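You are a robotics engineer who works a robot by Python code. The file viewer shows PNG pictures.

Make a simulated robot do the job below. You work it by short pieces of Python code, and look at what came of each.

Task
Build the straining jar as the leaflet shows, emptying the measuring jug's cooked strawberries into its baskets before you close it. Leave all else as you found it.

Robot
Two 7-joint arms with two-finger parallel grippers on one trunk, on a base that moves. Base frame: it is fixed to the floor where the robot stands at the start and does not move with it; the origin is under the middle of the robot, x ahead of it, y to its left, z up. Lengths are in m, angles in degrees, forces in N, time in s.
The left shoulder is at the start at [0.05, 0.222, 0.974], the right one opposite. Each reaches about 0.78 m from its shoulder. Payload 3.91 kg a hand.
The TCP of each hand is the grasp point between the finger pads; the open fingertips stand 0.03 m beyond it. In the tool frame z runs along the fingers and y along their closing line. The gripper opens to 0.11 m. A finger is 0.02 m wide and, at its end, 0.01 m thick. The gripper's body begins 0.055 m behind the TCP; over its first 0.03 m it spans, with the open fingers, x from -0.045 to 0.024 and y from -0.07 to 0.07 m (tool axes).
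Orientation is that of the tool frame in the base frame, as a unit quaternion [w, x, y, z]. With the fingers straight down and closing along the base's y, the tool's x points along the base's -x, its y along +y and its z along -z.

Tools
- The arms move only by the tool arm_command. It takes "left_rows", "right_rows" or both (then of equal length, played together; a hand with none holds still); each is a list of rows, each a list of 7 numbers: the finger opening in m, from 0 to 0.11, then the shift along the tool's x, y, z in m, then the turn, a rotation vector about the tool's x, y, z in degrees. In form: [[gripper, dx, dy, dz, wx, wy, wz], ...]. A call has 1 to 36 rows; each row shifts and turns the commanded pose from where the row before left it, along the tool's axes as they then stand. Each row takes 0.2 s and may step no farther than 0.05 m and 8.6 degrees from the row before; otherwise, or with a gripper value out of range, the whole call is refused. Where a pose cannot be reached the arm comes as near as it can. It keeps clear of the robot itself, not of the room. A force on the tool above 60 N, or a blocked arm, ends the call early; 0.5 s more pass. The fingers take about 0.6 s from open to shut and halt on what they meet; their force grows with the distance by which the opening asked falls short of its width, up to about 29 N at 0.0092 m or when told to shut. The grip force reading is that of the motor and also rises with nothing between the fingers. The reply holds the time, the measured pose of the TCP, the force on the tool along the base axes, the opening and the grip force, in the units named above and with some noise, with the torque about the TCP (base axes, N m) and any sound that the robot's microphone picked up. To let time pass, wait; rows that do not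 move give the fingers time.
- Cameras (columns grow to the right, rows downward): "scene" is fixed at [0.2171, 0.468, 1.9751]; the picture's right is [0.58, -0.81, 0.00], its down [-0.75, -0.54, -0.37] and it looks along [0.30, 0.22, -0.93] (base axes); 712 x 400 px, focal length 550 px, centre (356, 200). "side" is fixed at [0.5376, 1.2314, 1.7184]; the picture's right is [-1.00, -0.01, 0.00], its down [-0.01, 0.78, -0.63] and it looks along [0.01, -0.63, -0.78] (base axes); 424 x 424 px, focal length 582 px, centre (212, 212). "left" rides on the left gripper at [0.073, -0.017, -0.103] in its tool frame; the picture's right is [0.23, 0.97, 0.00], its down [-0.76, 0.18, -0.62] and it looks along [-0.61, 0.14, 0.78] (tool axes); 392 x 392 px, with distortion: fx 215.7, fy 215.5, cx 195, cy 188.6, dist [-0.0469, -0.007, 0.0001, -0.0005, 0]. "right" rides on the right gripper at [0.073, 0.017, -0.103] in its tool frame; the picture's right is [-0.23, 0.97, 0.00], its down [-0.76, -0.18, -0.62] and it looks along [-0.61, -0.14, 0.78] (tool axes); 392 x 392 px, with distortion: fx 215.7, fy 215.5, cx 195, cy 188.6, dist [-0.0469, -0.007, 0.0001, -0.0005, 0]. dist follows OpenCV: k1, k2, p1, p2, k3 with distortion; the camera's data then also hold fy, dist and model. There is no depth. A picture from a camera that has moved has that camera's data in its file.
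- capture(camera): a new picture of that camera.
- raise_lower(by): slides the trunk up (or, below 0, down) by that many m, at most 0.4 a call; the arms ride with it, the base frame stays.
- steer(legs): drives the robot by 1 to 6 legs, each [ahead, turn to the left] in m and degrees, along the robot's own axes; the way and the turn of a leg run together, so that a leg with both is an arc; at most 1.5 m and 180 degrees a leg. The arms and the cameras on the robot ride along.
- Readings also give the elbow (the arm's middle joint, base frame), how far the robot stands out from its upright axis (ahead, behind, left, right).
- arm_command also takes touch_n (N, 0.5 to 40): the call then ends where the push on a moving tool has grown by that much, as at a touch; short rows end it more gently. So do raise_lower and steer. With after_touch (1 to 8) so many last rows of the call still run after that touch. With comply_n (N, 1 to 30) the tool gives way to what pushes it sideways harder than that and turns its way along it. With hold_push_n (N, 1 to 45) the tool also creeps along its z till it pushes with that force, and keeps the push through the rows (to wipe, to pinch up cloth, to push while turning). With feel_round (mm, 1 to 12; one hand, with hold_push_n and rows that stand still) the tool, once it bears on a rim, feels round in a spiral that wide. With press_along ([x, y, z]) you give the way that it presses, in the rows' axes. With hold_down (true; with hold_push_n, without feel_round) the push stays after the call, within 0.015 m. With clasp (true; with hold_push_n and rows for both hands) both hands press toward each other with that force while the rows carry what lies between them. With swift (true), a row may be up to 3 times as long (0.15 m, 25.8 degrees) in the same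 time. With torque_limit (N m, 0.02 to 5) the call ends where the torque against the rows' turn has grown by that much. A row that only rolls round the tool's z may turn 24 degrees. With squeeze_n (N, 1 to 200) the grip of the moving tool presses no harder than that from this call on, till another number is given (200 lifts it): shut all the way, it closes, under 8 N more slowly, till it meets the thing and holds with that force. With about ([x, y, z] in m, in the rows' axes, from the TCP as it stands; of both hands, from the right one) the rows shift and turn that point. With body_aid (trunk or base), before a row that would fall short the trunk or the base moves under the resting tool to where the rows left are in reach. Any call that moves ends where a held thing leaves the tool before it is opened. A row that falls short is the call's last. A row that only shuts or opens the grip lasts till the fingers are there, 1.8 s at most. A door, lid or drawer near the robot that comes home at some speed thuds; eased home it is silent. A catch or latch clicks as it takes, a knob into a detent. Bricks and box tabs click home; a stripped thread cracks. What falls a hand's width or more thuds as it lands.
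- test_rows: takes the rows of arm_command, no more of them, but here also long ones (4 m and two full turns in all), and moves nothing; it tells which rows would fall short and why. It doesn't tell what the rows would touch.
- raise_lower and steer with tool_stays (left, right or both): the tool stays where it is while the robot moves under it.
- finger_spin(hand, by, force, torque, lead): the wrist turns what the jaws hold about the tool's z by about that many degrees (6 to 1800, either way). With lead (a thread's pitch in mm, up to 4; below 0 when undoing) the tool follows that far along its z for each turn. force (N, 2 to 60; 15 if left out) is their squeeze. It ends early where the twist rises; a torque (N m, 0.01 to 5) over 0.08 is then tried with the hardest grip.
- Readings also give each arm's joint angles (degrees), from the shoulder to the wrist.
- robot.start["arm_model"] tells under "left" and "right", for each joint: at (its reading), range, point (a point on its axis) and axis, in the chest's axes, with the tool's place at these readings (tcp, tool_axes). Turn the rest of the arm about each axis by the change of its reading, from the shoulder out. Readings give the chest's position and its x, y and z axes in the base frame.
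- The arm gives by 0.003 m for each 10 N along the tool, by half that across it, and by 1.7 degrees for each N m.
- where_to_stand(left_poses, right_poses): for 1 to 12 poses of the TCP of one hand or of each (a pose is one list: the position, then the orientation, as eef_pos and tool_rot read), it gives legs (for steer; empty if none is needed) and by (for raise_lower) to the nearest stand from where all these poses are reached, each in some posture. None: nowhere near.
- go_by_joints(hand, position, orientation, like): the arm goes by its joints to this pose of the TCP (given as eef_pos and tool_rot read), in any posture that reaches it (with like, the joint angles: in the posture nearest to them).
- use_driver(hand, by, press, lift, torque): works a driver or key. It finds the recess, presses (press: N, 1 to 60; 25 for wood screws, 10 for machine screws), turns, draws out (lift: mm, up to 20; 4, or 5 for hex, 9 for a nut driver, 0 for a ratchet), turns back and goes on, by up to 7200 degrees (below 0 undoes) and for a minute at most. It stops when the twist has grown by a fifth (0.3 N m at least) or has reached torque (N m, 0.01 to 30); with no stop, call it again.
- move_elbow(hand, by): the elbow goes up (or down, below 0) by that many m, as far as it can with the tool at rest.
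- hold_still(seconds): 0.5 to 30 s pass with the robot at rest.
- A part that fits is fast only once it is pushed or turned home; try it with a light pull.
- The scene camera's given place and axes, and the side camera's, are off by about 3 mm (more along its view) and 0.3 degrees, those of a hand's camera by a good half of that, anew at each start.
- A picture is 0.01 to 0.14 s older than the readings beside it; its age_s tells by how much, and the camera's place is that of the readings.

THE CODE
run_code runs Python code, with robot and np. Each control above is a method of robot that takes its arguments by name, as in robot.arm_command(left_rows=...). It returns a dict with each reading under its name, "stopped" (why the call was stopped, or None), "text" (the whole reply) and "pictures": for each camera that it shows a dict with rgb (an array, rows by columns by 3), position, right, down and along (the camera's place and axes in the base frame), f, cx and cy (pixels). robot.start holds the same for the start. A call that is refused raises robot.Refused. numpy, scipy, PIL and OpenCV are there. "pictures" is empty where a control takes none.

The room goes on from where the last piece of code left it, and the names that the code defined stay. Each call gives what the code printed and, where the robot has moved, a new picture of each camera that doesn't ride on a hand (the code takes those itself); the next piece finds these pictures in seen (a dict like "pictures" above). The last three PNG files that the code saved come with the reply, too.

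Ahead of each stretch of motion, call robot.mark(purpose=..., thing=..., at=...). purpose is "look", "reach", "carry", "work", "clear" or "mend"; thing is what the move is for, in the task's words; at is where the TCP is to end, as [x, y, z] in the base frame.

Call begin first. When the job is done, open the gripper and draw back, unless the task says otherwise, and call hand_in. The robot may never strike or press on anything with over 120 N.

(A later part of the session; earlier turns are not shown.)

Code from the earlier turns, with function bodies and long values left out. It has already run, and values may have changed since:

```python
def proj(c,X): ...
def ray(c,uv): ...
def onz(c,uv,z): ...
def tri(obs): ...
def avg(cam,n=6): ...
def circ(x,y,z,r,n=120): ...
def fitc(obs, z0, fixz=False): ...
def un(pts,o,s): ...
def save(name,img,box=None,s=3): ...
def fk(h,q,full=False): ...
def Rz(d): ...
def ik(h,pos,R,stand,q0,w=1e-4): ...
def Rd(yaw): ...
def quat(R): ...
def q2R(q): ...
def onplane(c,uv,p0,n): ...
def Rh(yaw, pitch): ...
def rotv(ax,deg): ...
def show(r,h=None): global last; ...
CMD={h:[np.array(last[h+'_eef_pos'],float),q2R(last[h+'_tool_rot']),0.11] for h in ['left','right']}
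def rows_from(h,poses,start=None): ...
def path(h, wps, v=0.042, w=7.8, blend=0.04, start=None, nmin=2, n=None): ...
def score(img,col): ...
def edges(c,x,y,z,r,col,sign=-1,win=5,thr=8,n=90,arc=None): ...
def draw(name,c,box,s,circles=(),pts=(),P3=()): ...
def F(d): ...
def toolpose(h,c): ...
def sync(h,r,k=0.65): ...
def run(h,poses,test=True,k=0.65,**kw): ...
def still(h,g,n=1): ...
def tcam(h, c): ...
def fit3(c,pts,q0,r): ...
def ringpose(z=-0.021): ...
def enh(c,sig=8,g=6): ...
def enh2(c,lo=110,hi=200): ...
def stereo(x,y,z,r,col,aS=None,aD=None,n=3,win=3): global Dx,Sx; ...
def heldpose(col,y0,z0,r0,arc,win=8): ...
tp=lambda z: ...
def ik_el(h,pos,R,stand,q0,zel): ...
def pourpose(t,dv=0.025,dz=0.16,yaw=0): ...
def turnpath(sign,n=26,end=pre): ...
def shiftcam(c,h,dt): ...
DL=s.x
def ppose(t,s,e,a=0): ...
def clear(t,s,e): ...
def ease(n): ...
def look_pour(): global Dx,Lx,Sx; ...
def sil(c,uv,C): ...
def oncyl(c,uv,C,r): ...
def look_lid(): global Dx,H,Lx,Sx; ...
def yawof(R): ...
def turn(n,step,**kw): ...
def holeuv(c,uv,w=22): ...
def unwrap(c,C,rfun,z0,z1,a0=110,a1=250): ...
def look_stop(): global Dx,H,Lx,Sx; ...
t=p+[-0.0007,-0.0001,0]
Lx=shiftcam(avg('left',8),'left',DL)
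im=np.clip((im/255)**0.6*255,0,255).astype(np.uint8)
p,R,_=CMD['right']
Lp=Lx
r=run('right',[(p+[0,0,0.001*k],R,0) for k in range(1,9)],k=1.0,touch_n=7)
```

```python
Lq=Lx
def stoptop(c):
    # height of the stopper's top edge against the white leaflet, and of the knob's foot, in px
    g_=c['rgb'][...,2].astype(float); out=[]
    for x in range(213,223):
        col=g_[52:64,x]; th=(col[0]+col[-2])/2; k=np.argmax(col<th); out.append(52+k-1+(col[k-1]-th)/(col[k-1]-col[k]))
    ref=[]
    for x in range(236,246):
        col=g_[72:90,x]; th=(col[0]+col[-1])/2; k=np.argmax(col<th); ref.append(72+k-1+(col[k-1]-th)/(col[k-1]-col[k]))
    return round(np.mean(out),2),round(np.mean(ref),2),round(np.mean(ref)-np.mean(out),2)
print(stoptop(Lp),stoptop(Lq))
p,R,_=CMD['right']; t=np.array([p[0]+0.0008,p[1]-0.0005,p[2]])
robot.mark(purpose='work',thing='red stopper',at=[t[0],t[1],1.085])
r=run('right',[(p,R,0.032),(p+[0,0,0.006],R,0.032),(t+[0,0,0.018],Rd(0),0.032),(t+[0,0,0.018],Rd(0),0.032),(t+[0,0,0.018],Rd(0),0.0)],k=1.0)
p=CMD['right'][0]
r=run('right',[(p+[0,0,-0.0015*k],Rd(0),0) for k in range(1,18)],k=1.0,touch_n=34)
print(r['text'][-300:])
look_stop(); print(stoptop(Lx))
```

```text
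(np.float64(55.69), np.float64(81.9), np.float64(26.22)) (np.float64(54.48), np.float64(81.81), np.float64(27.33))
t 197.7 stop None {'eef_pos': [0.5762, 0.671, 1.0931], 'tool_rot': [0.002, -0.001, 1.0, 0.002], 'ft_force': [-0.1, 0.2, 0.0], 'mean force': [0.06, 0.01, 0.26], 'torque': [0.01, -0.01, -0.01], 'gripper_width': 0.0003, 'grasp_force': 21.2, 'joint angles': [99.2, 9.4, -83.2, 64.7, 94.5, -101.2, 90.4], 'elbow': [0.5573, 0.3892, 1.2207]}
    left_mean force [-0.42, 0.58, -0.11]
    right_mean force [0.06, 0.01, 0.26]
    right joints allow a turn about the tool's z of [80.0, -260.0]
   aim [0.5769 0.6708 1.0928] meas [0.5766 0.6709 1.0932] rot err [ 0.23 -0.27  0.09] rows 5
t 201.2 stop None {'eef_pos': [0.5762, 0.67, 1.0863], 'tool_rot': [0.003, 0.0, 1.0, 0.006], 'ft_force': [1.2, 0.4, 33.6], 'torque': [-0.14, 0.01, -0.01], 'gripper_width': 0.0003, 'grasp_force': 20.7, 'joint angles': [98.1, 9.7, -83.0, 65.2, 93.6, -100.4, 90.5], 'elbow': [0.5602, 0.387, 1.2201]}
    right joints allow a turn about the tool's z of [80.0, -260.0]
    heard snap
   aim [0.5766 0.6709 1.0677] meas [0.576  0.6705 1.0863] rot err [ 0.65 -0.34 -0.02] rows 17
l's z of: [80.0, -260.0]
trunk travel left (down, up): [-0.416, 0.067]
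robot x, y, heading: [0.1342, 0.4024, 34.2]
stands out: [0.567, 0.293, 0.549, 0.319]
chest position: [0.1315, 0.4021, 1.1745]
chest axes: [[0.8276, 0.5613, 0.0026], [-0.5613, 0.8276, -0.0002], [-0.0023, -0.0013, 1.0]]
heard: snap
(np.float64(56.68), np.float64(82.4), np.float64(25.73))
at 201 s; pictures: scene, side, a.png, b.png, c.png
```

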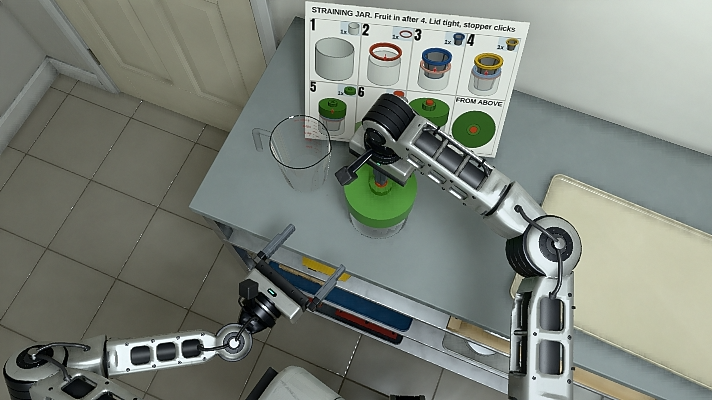

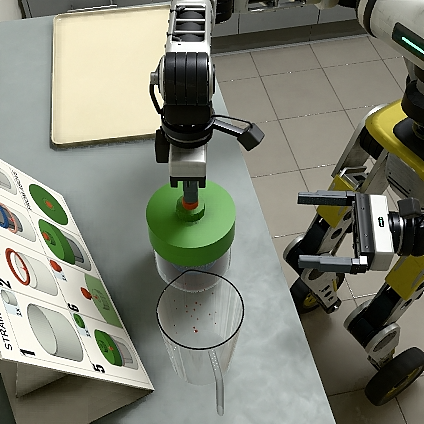

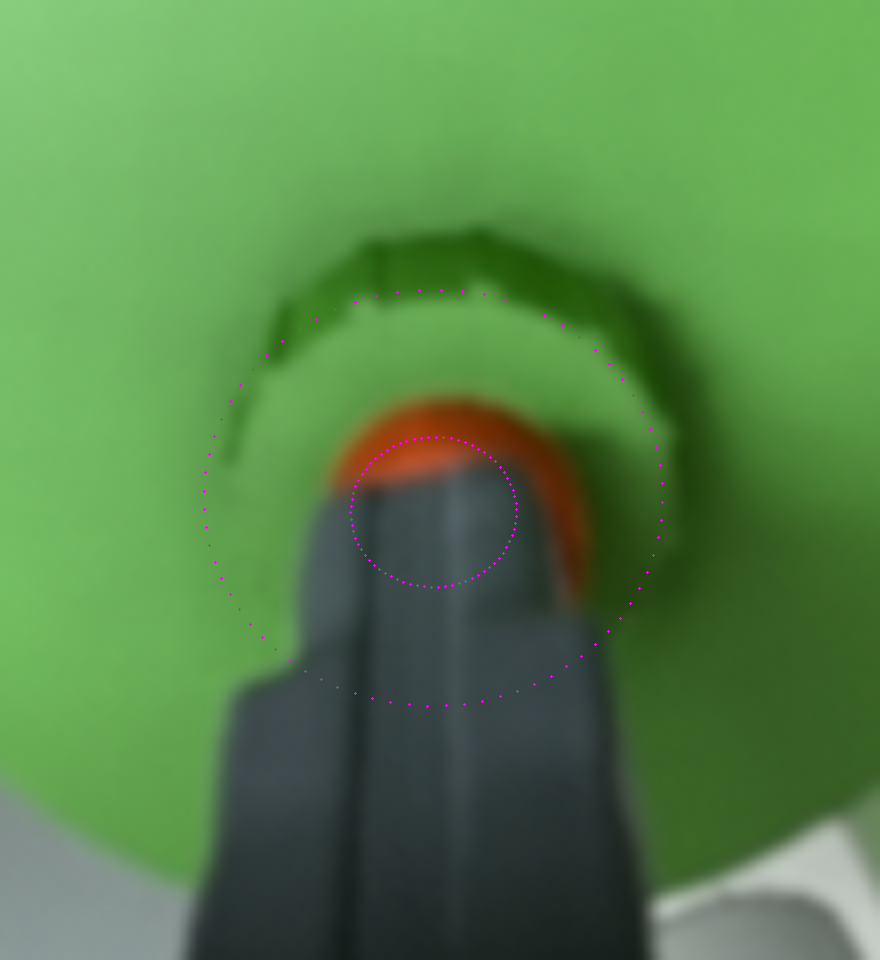

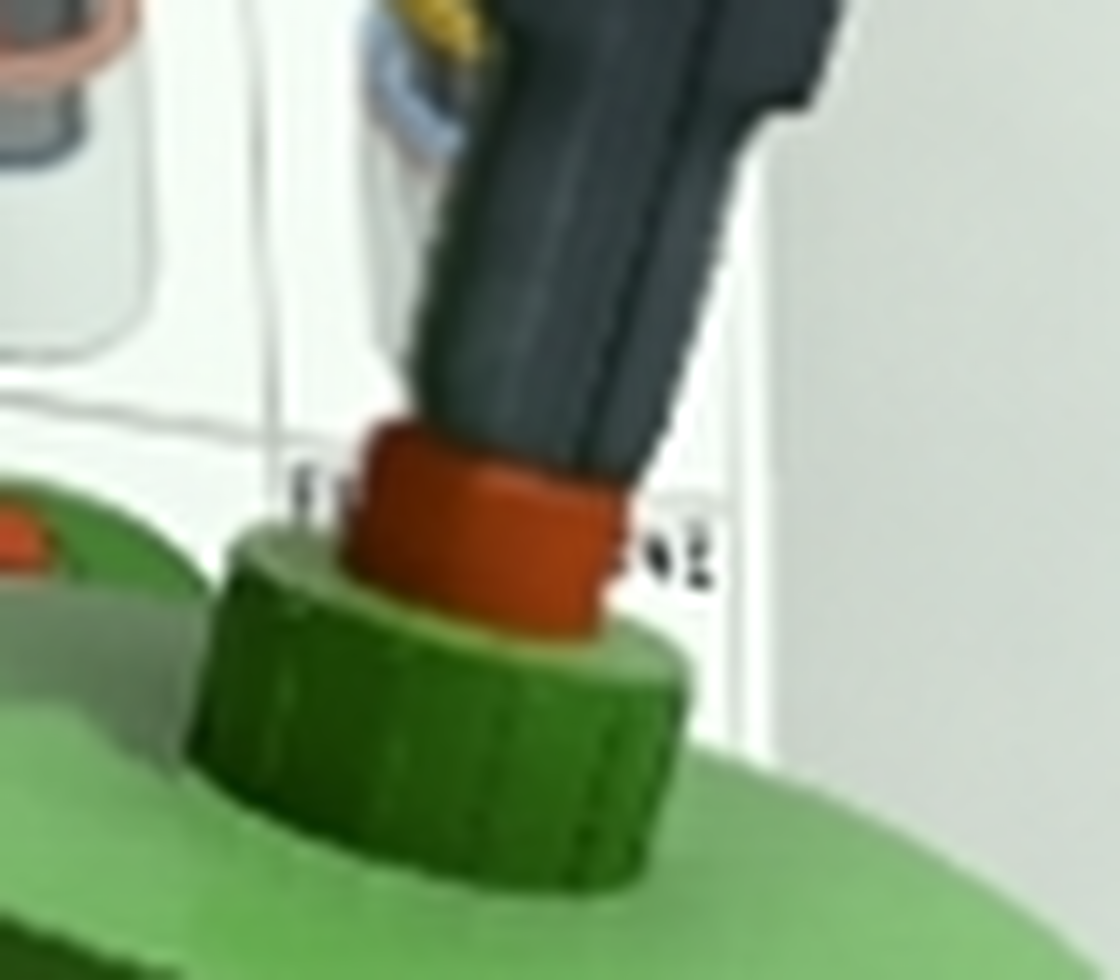

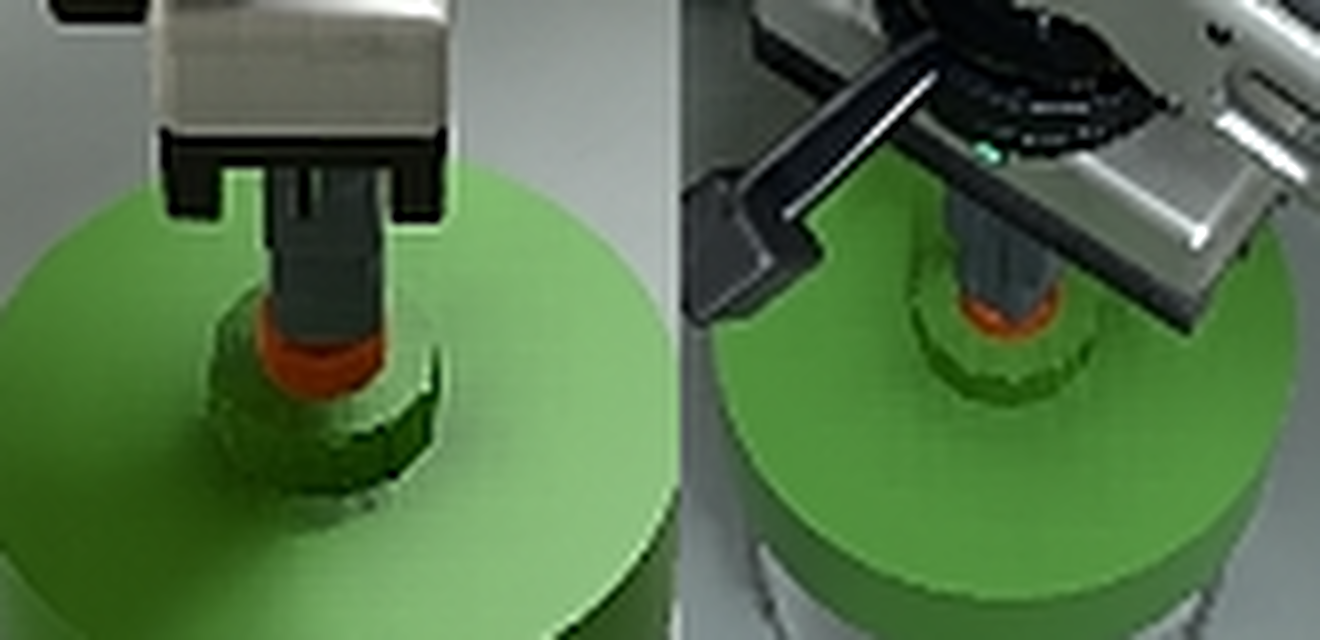

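```python
p,R,_=CMD['right']
robot.mark(purpose='clear',thing='red stopper',at=[0.53,0.47,1.17])
r=run('right',path('right',[(p+[0,0,0.03],Rd(0),0.0),(p+[0,0,0.075],Rd(0),0.02),((0.53,0.47,1.185),Rd(0),0.11)],v=0.035,blend=0.025),k=1.0)
Lx=shiftcam(avg('left',4),'left',DL);Dx=avg('side',4);Sx=avg('scene',4)
print(stoptop(Lx))
save('a.png',Lx['rgb'],(0,0,392,260),4)
save('b.png',Sx['rgb'],(180,60,540,320),4)
save('c.png',Dx['rgb'],(100,140,350,424),4)
```

```text
t 203.7 stop None {'eef_pos': [0.5317, 0.4711, 1.1688], 'tool_rot': [-0.002, -0.001, 1.0, -0.007], 'ft_force': [-0.2, 0.2, 0.6], 'torque': [0.0, -0.01, -0.02], 'gripper_width': 0.11, 'grasp_force': 0.1, 'joint angles': [116.9, 44.5, -86.4, 108.8, 116.5, -105.2, 102.5], 'elbow': [0.5765, 0.1984, 1.2756]}
    right joints allow a turn about the tool's z of [90.0, -270.0]
   aim [0.53  0.47  1.185] meas [0.5319 0.4707 1.169 ] rot err [-0.86  0.18  0.08] rows 10
(np.float64(55.5), np.float64(81.58), np.float64(26.08))
at 204 s; pictures: scene, side, a.png, b.png, c.png
```

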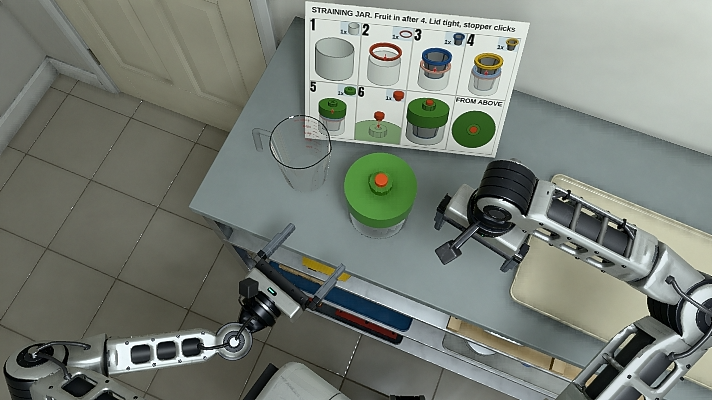

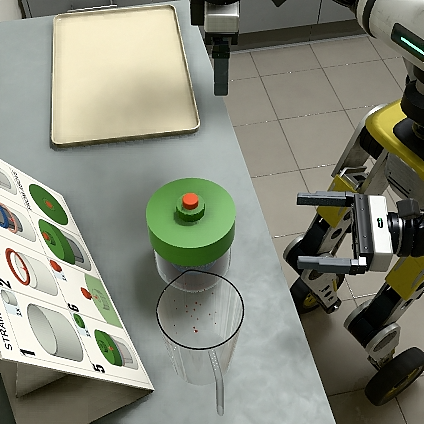

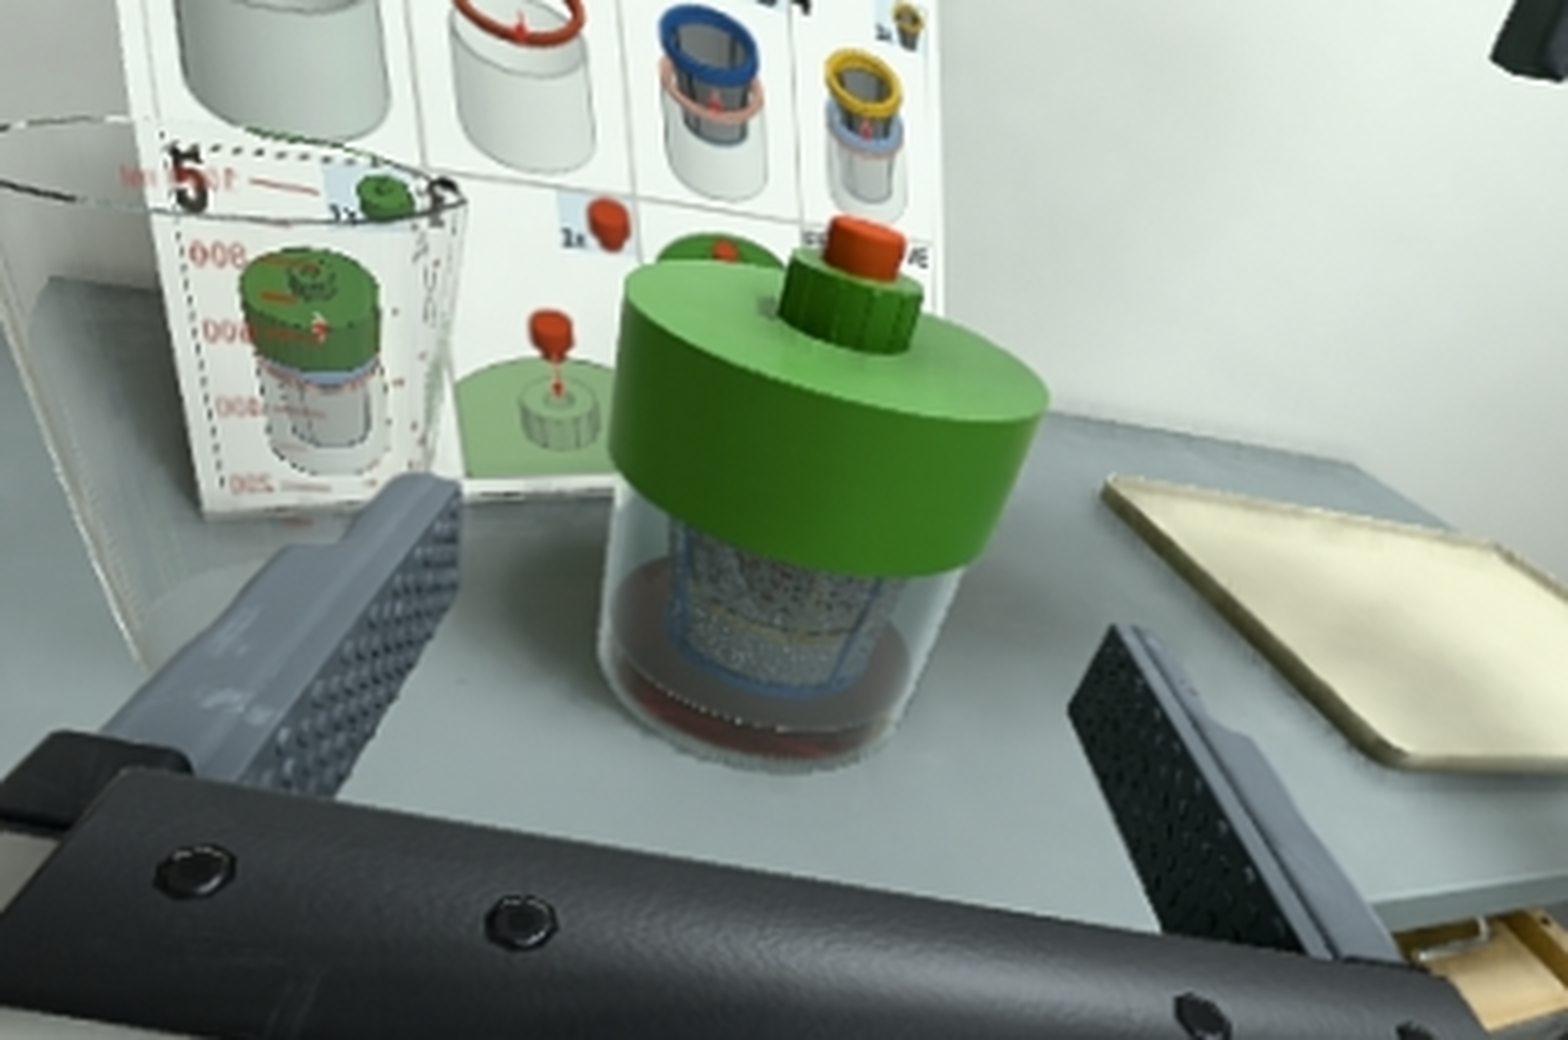

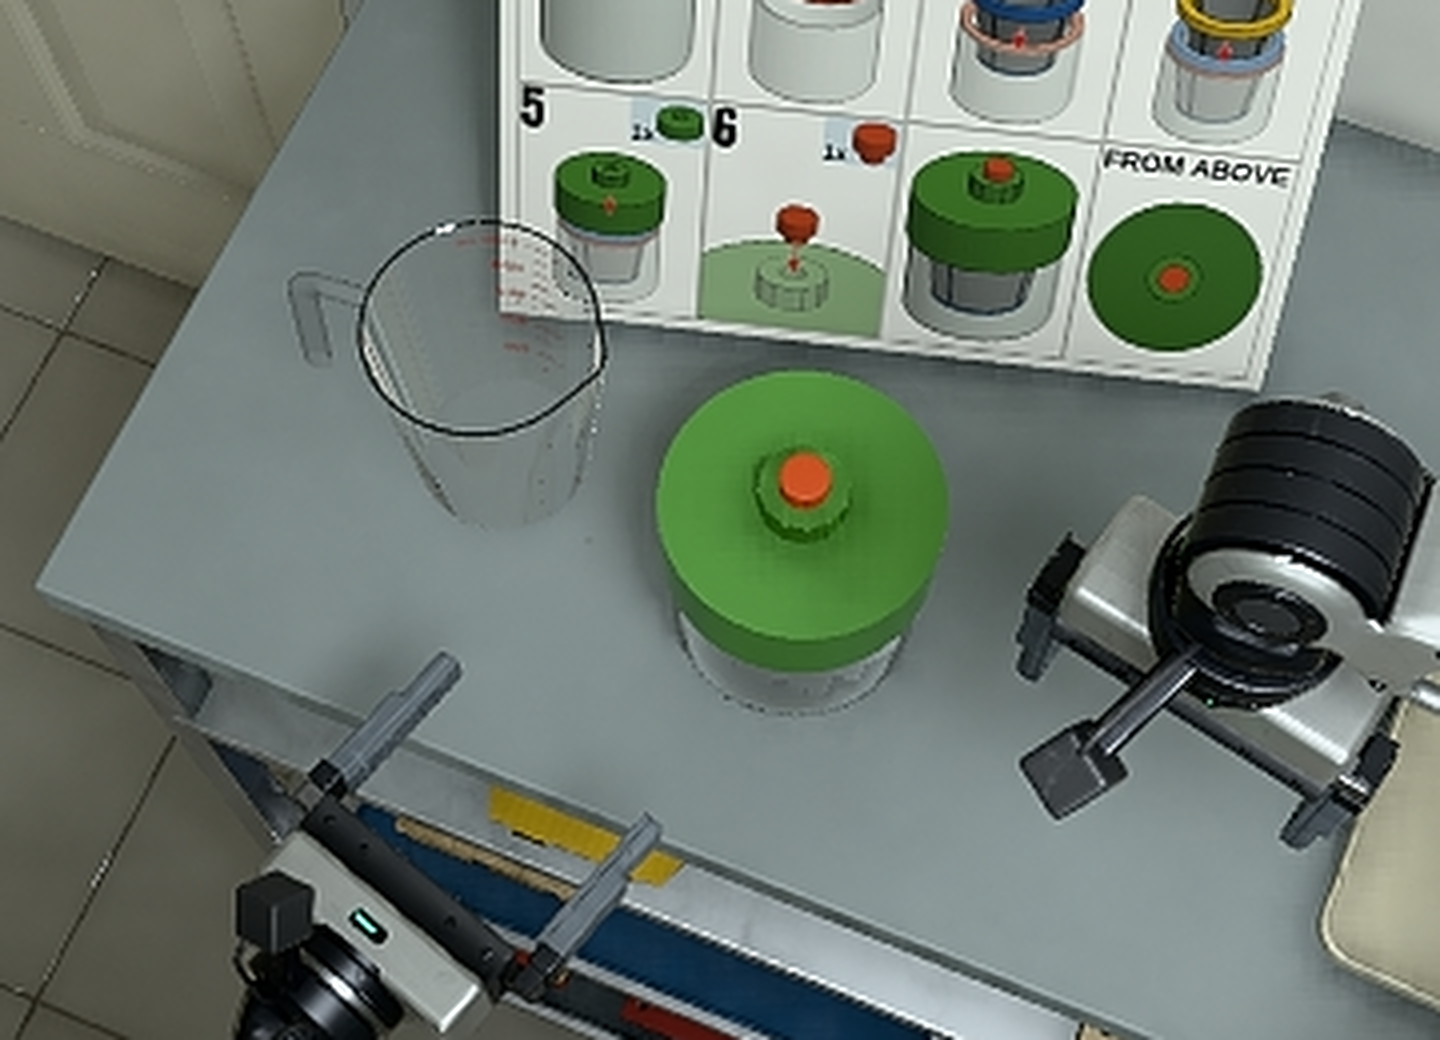

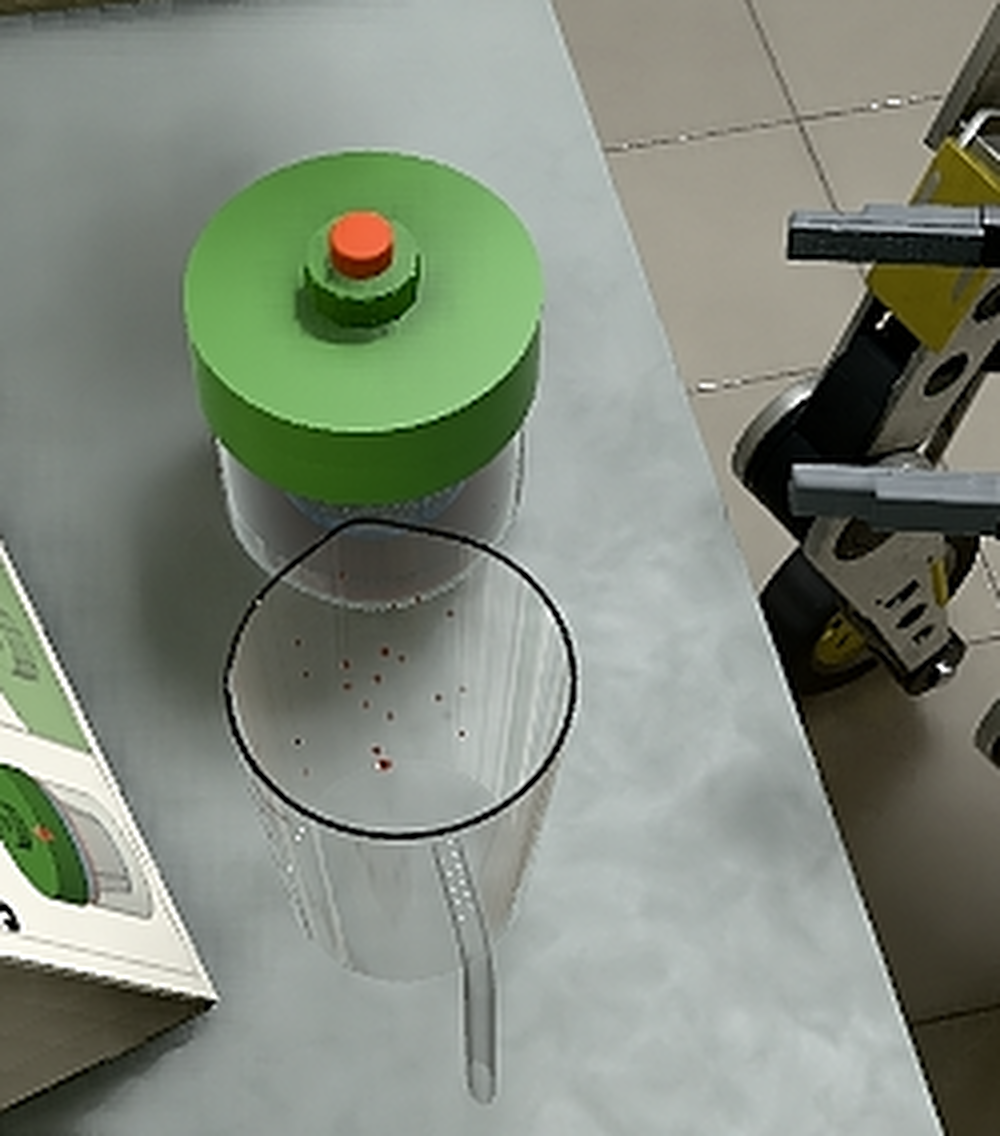

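Request:
hand_in()

```text
Handed in.
```

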